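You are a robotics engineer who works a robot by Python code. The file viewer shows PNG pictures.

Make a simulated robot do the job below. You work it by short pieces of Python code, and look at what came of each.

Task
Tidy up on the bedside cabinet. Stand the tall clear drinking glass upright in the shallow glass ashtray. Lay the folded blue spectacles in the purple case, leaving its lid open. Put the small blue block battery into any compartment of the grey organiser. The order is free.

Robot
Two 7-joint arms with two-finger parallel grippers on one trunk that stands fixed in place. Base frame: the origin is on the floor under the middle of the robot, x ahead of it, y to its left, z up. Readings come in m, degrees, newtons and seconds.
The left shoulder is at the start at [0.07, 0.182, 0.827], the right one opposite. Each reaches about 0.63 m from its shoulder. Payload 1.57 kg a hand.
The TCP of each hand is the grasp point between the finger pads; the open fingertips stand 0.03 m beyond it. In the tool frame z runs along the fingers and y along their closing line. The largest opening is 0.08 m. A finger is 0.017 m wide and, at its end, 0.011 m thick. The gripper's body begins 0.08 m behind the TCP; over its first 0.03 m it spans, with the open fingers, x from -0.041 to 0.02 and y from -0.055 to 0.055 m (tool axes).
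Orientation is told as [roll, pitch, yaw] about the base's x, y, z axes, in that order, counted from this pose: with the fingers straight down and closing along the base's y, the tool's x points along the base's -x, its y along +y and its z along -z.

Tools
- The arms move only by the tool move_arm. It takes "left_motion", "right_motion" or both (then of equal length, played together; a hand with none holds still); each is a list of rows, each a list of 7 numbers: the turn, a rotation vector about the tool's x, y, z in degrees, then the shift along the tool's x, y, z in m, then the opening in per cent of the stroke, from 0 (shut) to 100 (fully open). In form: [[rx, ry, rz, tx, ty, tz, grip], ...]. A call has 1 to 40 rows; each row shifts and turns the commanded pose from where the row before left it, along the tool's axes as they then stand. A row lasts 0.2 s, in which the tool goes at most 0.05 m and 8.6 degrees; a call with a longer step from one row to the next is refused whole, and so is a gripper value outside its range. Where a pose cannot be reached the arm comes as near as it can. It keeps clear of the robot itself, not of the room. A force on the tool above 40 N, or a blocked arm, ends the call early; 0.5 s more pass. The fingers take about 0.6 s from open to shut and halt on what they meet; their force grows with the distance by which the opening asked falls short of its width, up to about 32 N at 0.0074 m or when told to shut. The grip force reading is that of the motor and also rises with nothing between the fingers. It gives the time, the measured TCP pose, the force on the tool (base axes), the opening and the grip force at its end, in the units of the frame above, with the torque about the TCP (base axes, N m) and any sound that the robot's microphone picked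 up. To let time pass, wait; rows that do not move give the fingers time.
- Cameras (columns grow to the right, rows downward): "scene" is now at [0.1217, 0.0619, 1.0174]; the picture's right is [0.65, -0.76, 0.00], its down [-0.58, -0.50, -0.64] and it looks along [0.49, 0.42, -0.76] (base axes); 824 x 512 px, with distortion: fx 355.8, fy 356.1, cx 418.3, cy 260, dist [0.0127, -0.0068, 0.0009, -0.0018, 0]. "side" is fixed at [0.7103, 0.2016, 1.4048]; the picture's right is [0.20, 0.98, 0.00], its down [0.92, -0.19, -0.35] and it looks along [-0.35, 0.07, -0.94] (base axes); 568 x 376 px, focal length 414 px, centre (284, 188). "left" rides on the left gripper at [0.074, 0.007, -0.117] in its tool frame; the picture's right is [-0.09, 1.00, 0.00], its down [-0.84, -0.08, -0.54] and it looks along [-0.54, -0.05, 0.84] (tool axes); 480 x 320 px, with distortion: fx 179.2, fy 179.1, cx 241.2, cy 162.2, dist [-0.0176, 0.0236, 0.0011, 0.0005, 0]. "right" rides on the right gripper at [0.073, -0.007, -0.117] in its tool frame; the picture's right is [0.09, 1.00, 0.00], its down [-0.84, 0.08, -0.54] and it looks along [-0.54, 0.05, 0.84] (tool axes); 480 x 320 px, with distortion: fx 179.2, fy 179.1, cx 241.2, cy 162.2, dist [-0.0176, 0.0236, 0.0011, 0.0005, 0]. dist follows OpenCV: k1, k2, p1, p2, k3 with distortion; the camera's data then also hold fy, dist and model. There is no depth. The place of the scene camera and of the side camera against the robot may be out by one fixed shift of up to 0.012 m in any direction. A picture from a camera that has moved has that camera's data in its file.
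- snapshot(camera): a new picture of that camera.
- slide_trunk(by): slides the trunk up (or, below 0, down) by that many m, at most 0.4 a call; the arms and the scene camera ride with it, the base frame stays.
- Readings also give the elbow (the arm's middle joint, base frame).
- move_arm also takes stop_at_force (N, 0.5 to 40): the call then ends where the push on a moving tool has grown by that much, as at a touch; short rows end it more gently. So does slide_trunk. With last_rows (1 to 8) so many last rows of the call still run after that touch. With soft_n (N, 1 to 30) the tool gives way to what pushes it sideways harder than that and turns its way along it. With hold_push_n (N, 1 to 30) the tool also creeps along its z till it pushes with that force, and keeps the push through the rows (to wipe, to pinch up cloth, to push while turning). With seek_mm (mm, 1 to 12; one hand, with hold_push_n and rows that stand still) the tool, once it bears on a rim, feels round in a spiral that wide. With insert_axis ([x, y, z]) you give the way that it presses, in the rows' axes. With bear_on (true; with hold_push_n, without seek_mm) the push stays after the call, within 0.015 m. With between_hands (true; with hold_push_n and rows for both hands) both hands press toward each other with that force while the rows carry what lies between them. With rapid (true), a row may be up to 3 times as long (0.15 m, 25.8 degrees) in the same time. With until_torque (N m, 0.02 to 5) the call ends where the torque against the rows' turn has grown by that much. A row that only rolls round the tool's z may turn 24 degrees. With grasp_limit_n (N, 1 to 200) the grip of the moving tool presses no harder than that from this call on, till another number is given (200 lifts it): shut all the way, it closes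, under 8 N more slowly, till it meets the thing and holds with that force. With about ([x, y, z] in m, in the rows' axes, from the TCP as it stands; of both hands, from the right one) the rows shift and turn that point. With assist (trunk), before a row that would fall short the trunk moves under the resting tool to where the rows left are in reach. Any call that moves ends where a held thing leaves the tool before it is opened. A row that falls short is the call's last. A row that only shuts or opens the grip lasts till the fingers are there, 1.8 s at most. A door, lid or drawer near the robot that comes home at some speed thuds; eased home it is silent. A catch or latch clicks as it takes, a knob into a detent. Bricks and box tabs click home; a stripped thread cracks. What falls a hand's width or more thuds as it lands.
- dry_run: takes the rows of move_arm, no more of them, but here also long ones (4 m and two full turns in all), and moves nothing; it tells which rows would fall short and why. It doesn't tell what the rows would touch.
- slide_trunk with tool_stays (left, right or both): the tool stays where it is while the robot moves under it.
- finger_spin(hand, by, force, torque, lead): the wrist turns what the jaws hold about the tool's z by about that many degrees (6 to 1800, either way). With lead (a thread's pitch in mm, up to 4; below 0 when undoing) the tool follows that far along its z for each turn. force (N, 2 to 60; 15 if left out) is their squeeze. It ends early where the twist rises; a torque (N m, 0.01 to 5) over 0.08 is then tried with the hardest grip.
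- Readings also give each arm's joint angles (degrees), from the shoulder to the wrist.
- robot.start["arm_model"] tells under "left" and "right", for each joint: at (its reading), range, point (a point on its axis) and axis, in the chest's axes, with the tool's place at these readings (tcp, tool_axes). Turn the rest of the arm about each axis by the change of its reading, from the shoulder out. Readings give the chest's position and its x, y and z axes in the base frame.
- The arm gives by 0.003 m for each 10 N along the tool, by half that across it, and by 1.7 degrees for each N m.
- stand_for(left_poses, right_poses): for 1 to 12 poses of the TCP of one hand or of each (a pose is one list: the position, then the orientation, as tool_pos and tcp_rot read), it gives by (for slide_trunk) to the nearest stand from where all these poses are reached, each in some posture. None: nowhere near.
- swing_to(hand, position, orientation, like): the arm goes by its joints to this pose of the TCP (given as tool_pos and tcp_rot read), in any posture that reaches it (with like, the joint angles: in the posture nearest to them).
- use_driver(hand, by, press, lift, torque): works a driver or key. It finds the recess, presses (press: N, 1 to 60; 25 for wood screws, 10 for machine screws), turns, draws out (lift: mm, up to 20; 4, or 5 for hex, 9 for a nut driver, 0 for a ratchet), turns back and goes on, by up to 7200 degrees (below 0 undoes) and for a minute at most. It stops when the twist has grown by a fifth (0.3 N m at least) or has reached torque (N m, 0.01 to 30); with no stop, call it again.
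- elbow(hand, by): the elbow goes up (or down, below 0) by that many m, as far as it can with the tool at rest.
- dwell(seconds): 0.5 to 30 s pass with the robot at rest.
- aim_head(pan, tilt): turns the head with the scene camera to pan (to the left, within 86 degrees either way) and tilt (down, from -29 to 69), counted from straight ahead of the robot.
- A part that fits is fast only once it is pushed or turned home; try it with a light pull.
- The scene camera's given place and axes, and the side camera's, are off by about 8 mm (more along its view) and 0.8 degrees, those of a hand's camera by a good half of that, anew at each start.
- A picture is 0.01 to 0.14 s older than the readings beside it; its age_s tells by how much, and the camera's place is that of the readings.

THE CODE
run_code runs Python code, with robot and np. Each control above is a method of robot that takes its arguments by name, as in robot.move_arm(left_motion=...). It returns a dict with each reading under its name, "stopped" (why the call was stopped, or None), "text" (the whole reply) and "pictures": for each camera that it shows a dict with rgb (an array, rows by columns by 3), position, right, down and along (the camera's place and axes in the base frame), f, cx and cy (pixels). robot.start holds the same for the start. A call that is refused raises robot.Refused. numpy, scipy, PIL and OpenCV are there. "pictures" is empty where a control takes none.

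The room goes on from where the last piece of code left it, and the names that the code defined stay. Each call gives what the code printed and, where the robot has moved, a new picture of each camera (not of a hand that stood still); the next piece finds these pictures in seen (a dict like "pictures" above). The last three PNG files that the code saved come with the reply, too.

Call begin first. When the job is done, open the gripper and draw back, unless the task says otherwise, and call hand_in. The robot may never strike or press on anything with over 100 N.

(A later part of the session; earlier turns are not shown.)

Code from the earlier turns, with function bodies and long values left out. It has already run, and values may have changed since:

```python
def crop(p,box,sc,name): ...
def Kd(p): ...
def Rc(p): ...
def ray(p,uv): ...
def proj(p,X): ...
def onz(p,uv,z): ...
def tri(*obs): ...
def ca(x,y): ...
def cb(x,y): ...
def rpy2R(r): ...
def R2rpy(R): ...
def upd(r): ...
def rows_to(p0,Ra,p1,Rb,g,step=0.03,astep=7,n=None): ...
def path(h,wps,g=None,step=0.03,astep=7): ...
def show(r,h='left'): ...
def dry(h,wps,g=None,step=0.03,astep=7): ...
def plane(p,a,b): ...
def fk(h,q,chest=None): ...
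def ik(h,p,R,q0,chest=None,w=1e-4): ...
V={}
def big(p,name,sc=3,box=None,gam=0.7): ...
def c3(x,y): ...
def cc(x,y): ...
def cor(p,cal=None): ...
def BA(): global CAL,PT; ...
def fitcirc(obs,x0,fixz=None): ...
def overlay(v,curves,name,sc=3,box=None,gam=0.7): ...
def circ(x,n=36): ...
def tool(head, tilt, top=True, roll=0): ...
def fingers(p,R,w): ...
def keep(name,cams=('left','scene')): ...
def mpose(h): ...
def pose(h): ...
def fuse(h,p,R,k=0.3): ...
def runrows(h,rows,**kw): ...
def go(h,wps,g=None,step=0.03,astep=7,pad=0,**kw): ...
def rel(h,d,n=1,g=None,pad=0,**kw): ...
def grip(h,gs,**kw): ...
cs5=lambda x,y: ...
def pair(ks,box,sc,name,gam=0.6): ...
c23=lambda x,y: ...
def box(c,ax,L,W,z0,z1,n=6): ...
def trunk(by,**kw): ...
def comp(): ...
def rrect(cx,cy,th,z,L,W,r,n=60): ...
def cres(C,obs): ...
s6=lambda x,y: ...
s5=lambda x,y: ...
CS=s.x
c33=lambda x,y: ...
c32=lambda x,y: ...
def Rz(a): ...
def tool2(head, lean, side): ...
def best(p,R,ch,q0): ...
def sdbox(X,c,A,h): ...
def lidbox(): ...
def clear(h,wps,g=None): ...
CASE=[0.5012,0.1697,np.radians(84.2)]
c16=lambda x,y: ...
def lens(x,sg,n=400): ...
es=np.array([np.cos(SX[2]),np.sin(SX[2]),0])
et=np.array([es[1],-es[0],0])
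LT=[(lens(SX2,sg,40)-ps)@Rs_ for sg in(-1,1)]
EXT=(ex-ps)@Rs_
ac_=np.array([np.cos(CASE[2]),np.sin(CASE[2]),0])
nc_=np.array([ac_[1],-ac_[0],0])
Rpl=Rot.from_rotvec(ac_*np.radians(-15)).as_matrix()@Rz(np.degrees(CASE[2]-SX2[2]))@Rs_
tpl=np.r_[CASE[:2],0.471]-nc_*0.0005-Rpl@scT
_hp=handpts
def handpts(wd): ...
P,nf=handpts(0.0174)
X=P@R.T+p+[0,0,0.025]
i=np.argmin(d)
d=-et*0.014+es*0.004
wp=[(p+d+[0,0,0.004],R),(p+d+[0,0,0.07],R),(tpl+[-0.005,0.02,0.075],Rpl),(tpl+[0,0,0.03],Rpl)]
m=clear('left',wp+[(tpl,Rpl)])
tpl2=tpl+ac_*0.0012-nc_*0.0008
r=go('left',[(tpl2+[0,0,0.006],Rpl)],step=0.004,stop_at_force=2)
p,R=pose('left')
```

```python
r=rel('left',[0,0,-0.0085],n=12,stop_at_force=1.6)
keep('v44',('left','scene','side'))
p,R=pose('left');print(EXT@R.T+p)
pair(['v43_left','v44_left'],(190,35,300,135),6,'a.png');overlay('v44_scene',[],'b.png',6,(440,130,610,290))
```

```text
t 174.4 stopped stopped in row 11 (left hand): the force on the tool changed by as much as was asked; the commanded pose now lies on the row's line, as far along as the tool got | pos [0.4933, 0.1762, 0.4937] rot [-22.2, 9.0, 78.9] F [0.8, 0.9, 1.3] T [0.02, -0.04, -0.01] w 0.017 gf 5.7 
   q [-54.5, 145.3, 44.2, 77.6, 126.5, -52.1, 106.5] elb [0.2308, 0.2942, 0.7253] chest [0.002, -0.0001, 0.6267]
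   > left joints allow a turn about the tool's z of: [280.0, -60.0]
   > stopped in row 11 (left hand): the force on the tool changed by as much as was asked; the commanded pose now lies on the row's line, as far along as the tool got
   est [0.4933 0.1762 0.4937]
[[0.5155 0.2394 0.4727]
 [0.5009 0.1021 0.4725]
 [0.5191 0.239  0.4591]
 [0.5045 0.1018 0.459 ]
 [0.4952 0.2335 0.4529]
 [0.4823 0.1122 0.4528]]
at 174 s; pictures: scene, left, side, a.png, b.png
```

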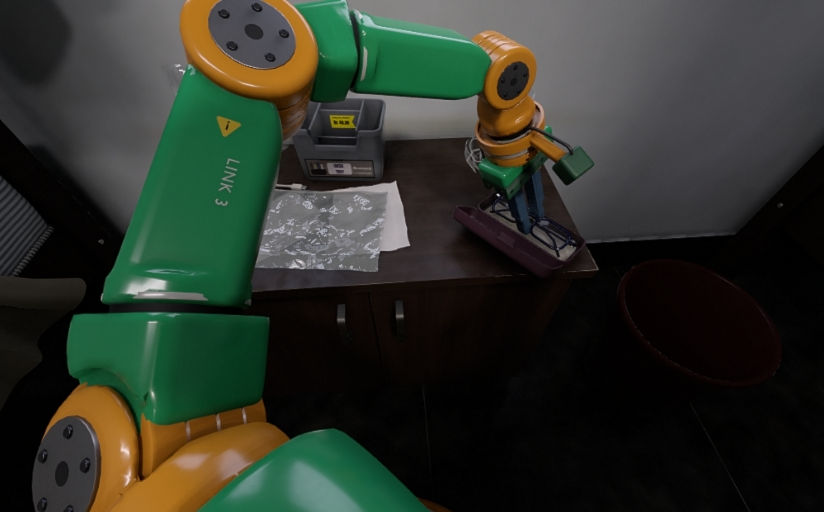

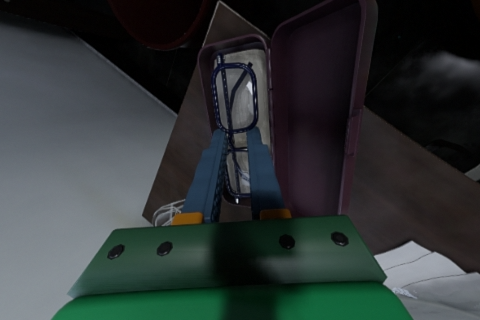

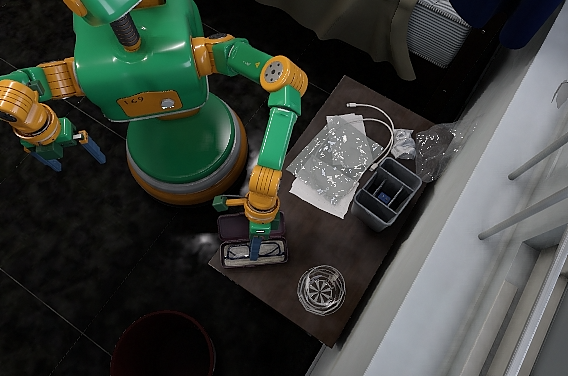

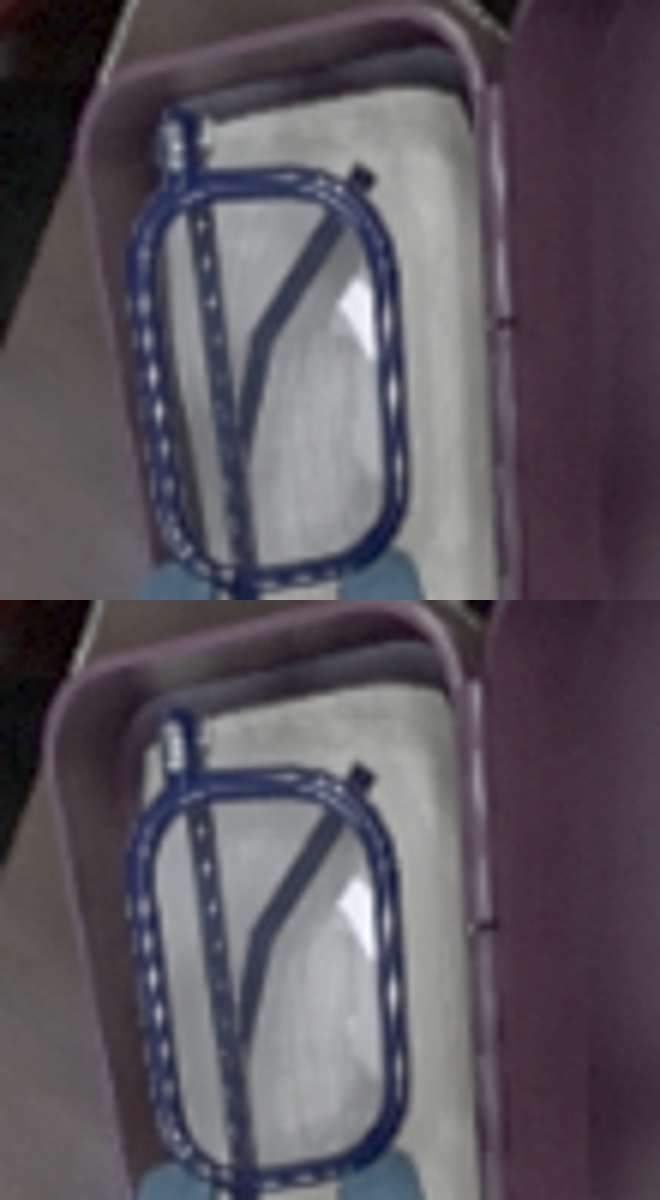

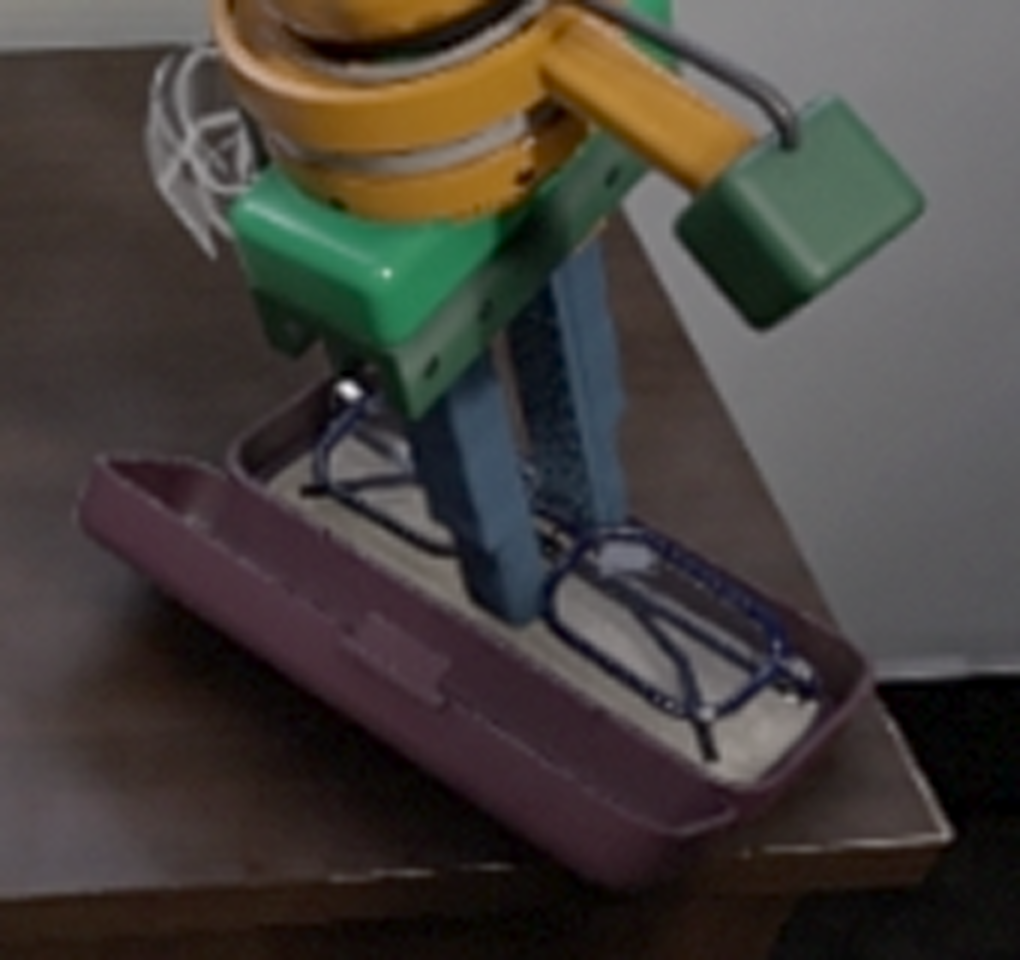

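```python
grip('left',[22,26,30,34,34,34])
keep('v45',('left','scene','side'))
overlay('v45_left',[],'a.png',5,(140,10,340,220));overlay('v45_scene',[],'b.png',6,(440,130,610,290))
```

```text
t 176.0 stopped None | pos [0.4936, 0.1763, 0.4935] rot [-22.2, 8.8, 79.0] F [0.4, -0.2, -0.5] T [0.01, -0.04, -0.01] w 0.0275 gf 0.1 
   q [-54.5, 145.5, 44.2, 77.5, 126.4, -52.2, 106.6] elb [0.2308, 0.2942, 0.7253] chest [0.0021, -0.0001, 0.6267]
   > left joints allow a turn about the tool's z of: [280.0, -60.0]
   est [0.4934 0.1762 0.4936]
at 178 s; pictures: scene, left, side, a.png, b.png
```

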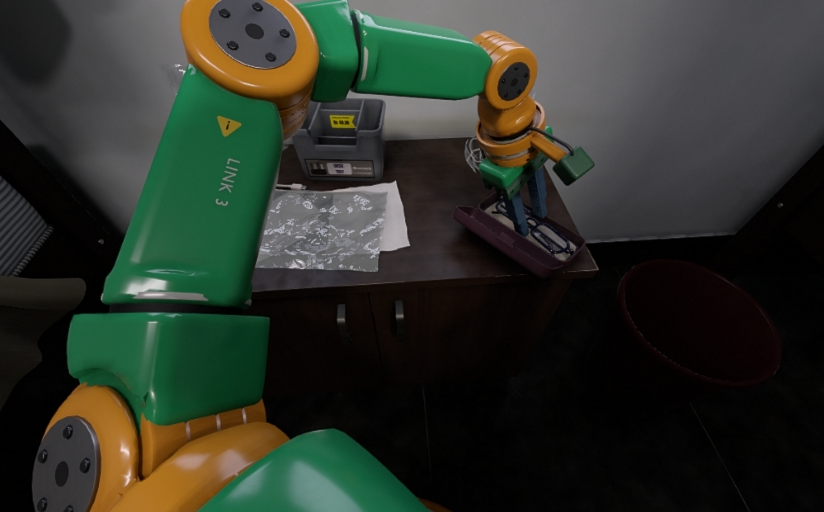

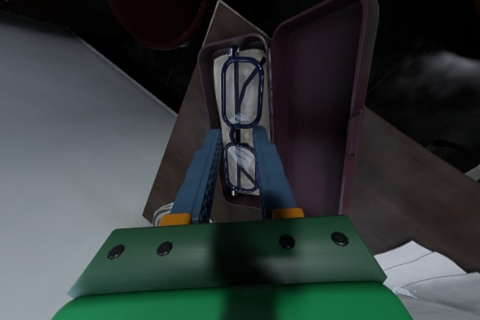

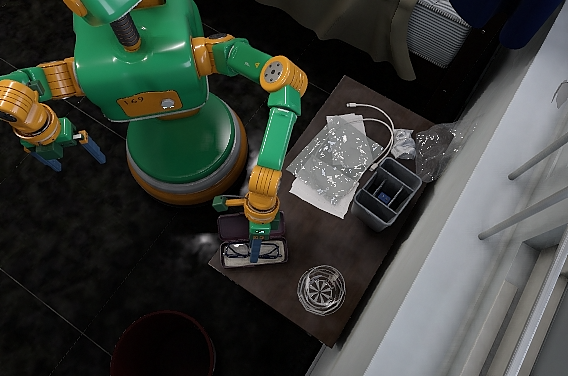

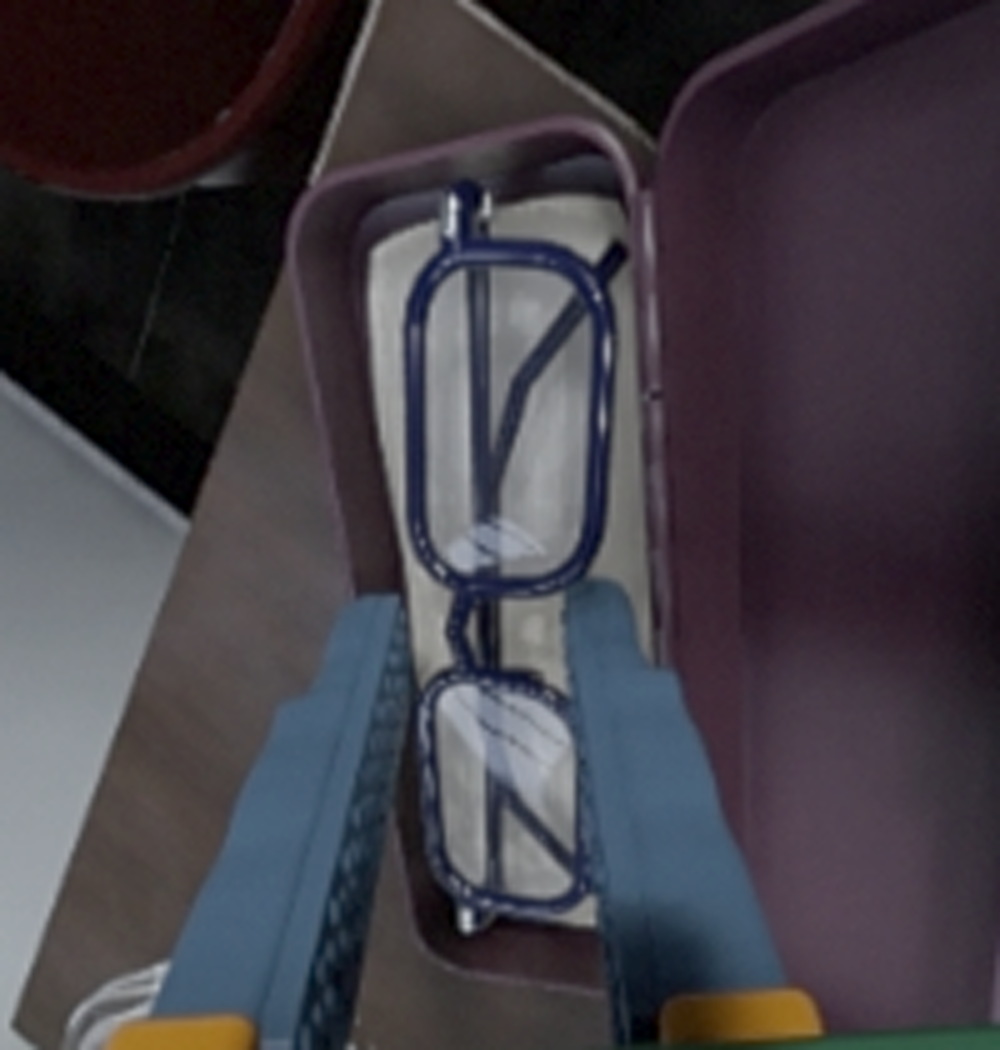

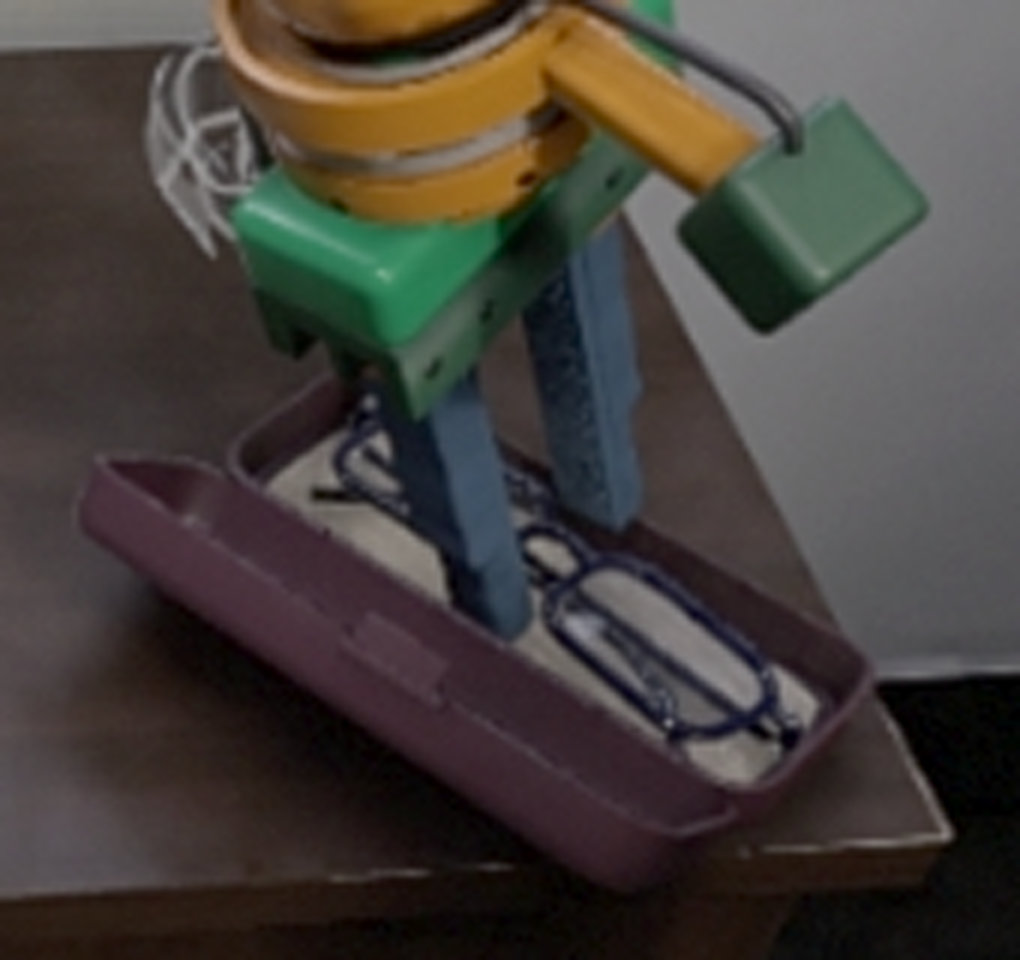

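```python
handpts=_hp
p,R=pose('left')
wp=[(p-R[:,2]*0.016,R),(p-R[:,2]*0.016+[0,0.005,0.06],R)]
m=clear('left',wp)
go('left',wp[:1],step=0.003,stop_at_force=2)
go('left',wp[1:],step=0.01)
keep('v46',('left','scene','side'))
overlay('v46_left',[],'a.png',5,(160,0,360,200));overlay('v46_scene',[],'b.png',6,(440,130,610,290));overlay('v46_side',[],'c.png',8,(200,195,320,290))
```

```text
clearance {'lid': 0.0035, 'org': 0.1596, 'glass': 0.0597, 'table': 0.0103}
t 184.2 stopped None | pos [0.4869, 0.1779, 0.5088] rot [-22.2, 8.8, 79.0] F [0.1, -0.4, -1.5] T [0.01, 0.01, -0.02] w 0.0275 gf 0.0 
   q [-51.6, 144.4, 44.2, 78.8, 126.7, -54.3, 106.8] elb [0.2227, 0.2972, 0.7294] chest [0.0021, -0.0001, 0.6267]
   > left joints allow a turn about the tool's z of: [280.0, -60.0]
   est [0.4876 0.1791 0.5084]
t 186.5 stopped None | pos [0.4848, 0.184, 0.5686] rot [-22.2, 8.8, 79.0] F [0.4, -0.4, -0.1] T [-0.01, -0.01, 0.01] w 0.0275 gf 0.1 
   q [-47.9, 145.3, 50.6, 70.0, 128.7, -67.5, 103.8] elb [0.2201, 0.2944, 0.7461] chest [0.0016, 0.001, 0.6288]
   > left joints allow a turn about the tool's z of: [280.0, -70.0]
   est [0.487  0.1845 0.5684]
at 188 s; pictures: scene, left, side, a.png, b.png, c.png
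```

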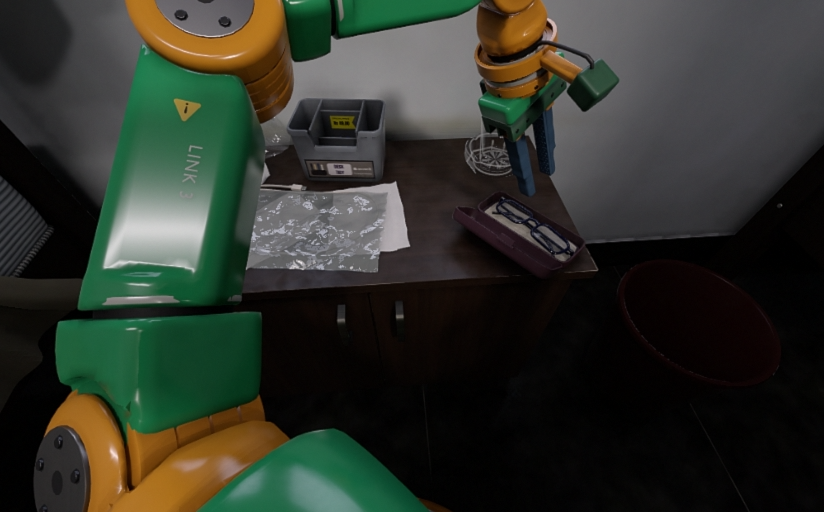

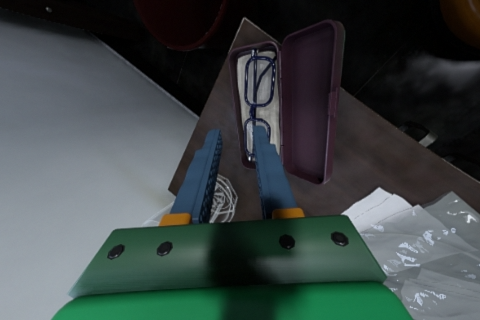

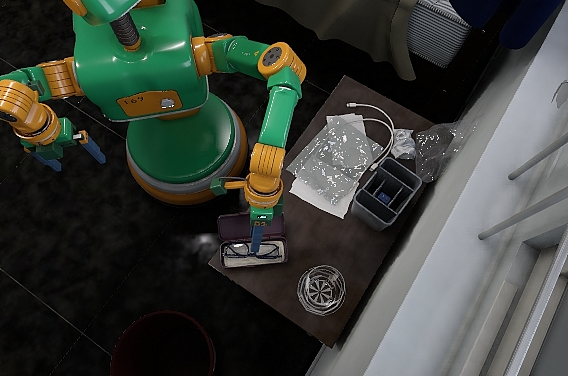

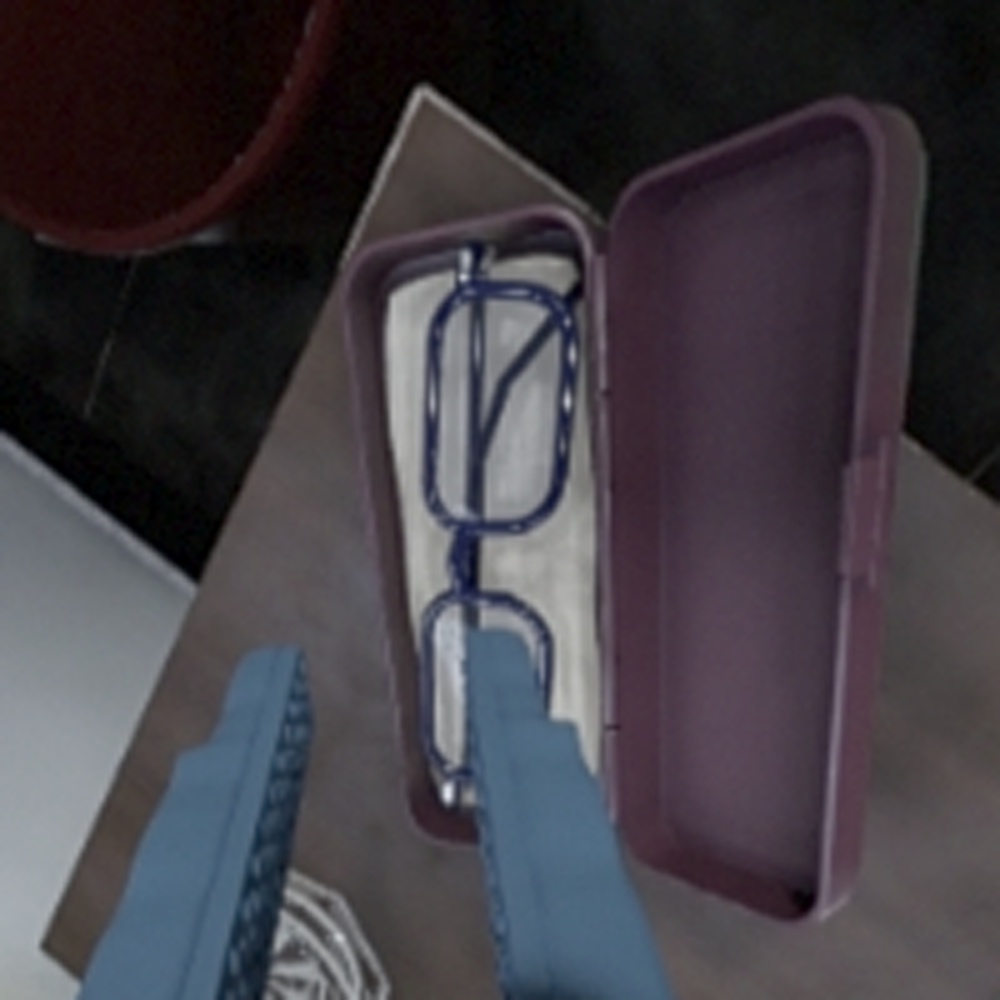

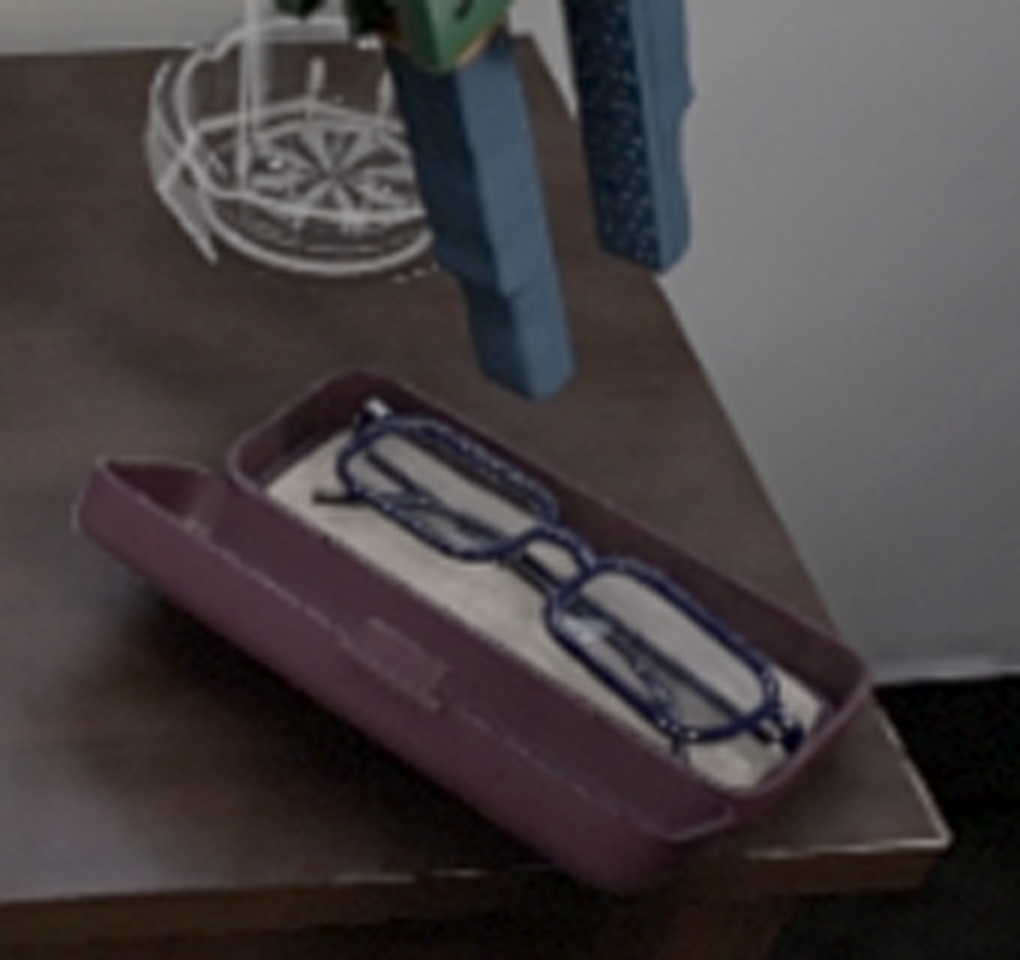

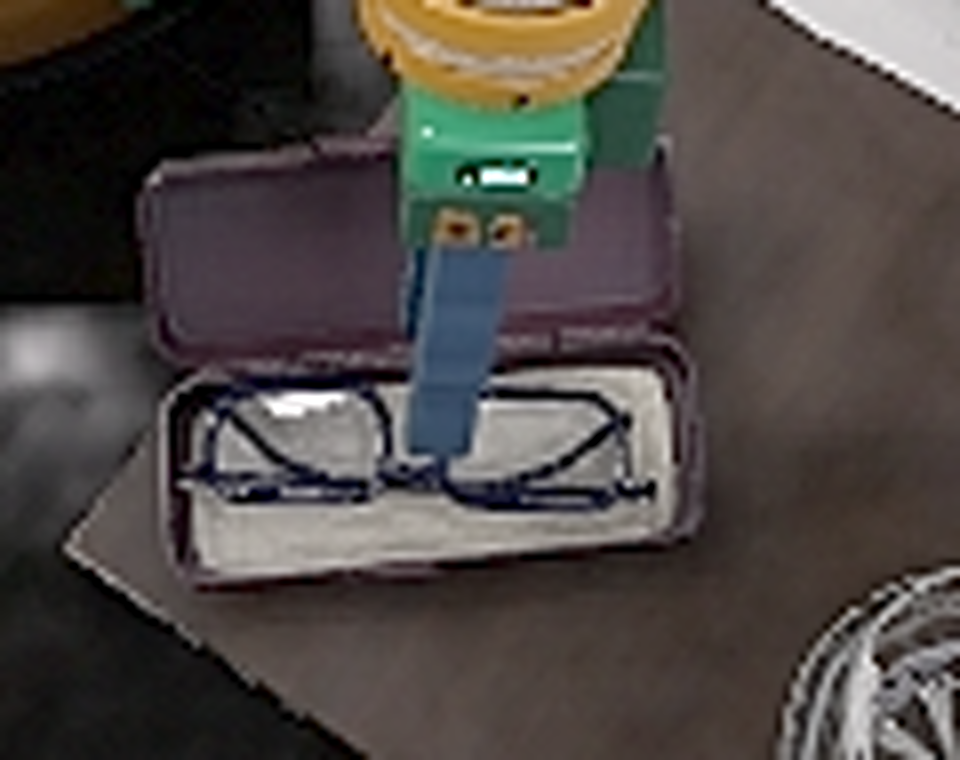

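```python
trunk(0.16)
wp=[([0.40,0.25,0.74],[0,0,45]),([0.29,0.33,0.77],[0,0,0])]
m=clear('left',wp,100);go('left',wp,g=100,step=0.025,astep=6)
r=upd(robot.dwell(seconds=3));show(r)
keep('v47',('left','scene','side'))
big(V['v47_side'],'a.png',5,(195,140,435,350))
overlay('v47_scene',[circ([0.616,0.300,0.576,0.0385])],'b.png',4,(290,140,590,350))
pair(['s0_side','v47_side'],(195,60,485,350),2,'c.png')
```

```text
t 195.5 stopped None | pos [0.4857, 0.185, 0.7284] rot [-22.2, 8.8, 79.0] F [0.4, 0.5, 1.1] T [-0.01, -0.01, 0.02] w 0.0275 gf 0.1 
   q [-48.2, 145.1, 51.5, 69.9, 128.0, -68.2, 104.1] elb [0.2203, 0.293, 0.8998] chest [0.002, 0.0008, 0.7879]
   est [0.4862 0.1848 0.7284]
clearance {'lid': 0.1763, 'org': 0.2117, 'glass': 0.1327, 'table': 0.2324}
t 199.4 stopped None | pos [0.2901, 0.3292, 0.7696] rot [-0.1, -0.2, 0.1] F [-0.6, -0.5, 0.6] T [0.06, 0.0, 0.04] w 0.0798 gf 0.0 
   q [-10.1, 118.0, 36.2, 91.0, 120.2, -111.0, 18.3] elb [0.1076, 0.3708, 0.8966] chest [0.0023, 0.001, 0.7866]
   > left joints allow a turn about the tool's z of: [190.0, -170.0]
   est [0.29   0.3298 0.7699]
t 202.7 stopped None | pos [0.2905, 0.3288, 0.7694] rot [0.1, 0.0, 0.0] F [0.4, 0.1, -0.9] T [-0.03, -0.03, -0.01] w 0.0798 gf 0.0 
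   q [-10.4, 118.3, 36.2, 91.0, 120.2, -111.0, 18.4] elb [0.1089, 0.3686, 0.895] chest [0.0025, 0.0008, 0.7867]
at 205 s; pictures: scene, right, left, side, a.png, b.png, c.png
```

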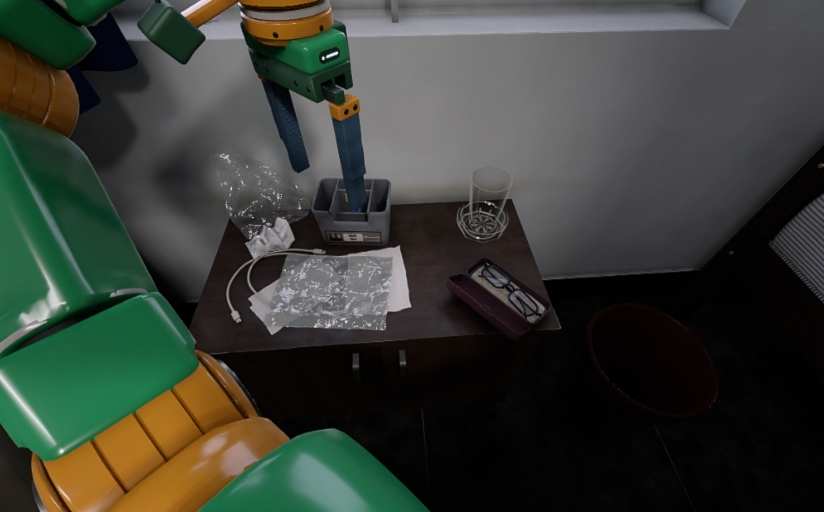

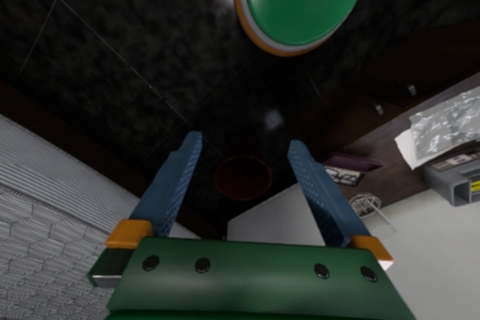

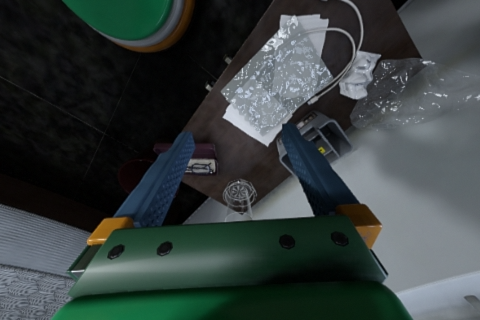

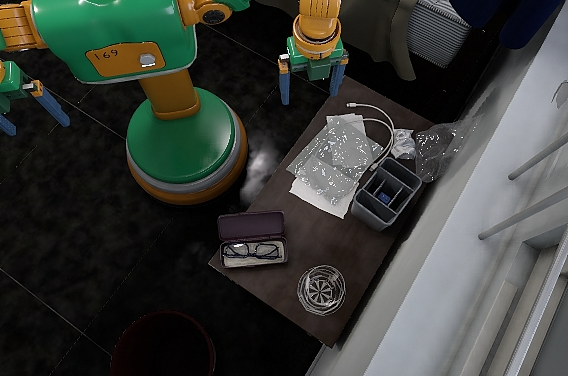

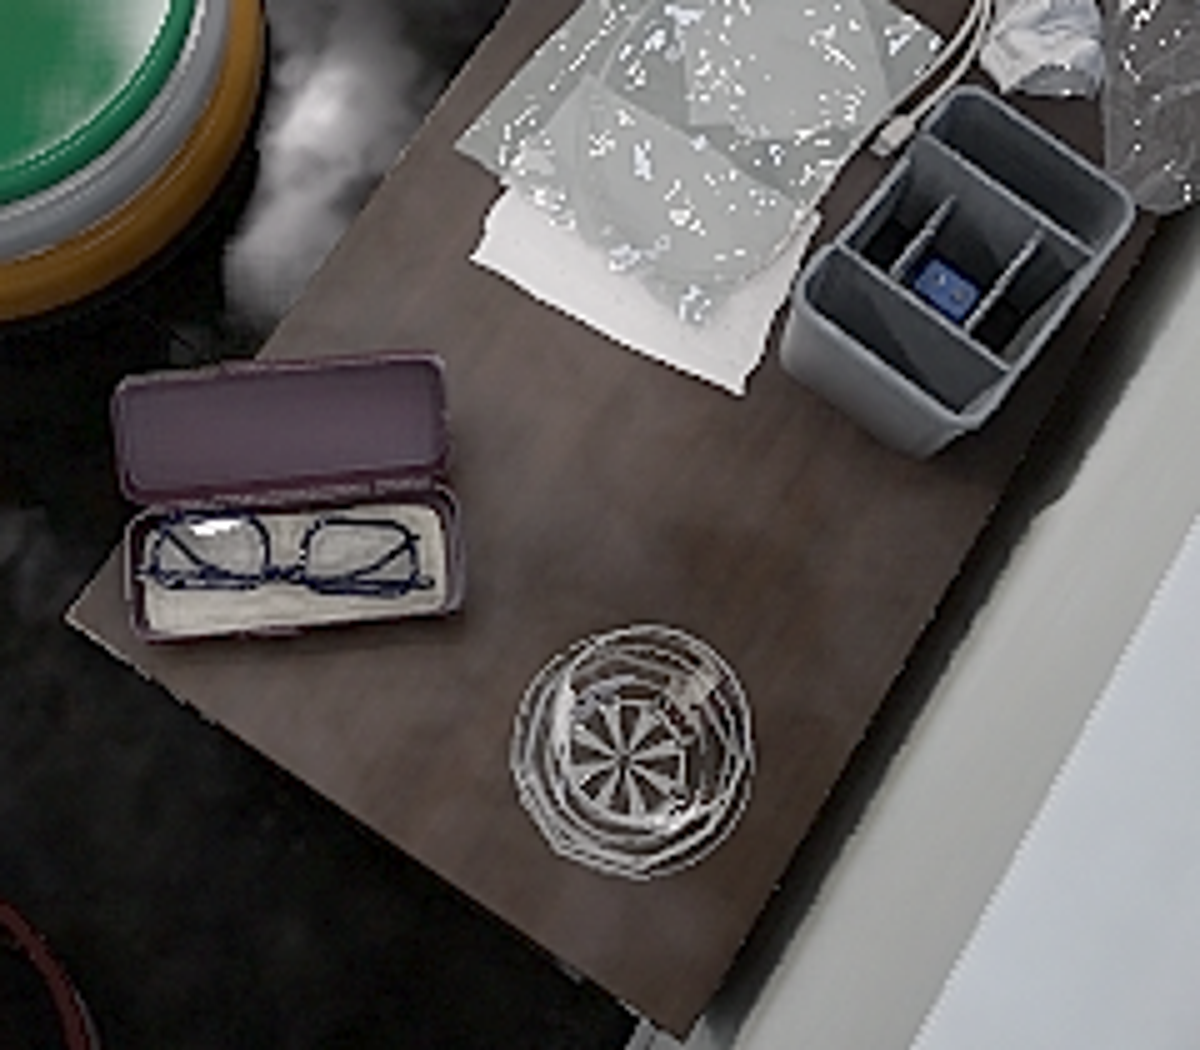

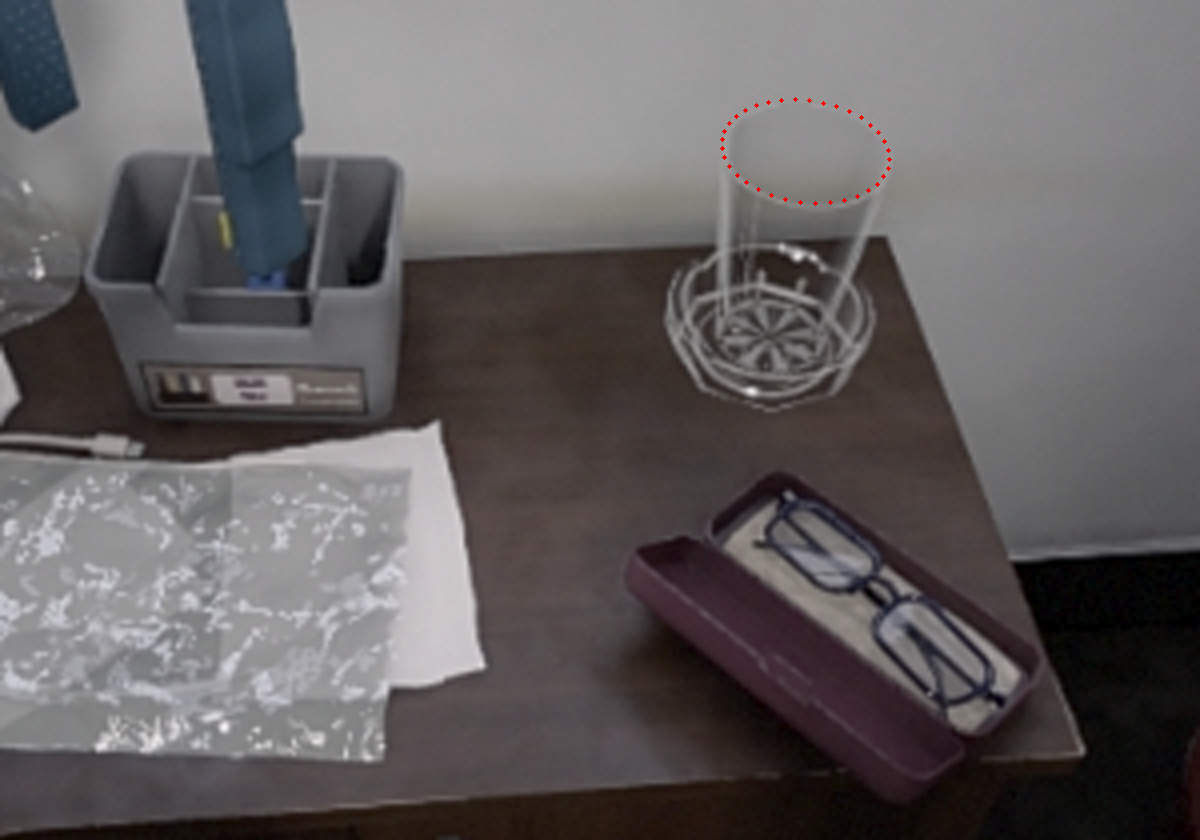

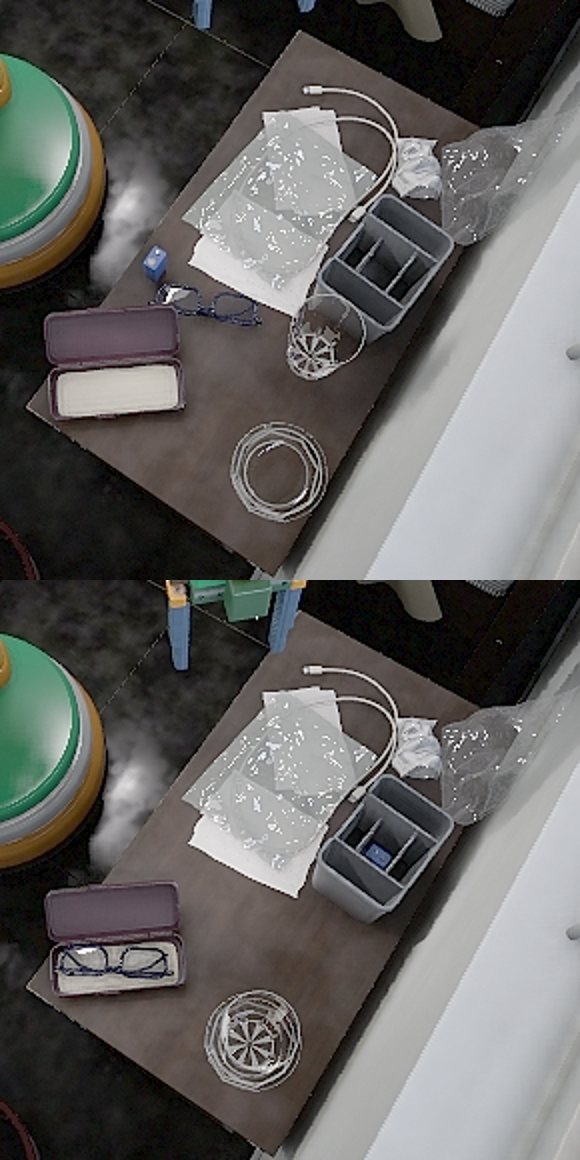

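Request:
hand_in()

```text
Handed in.
```

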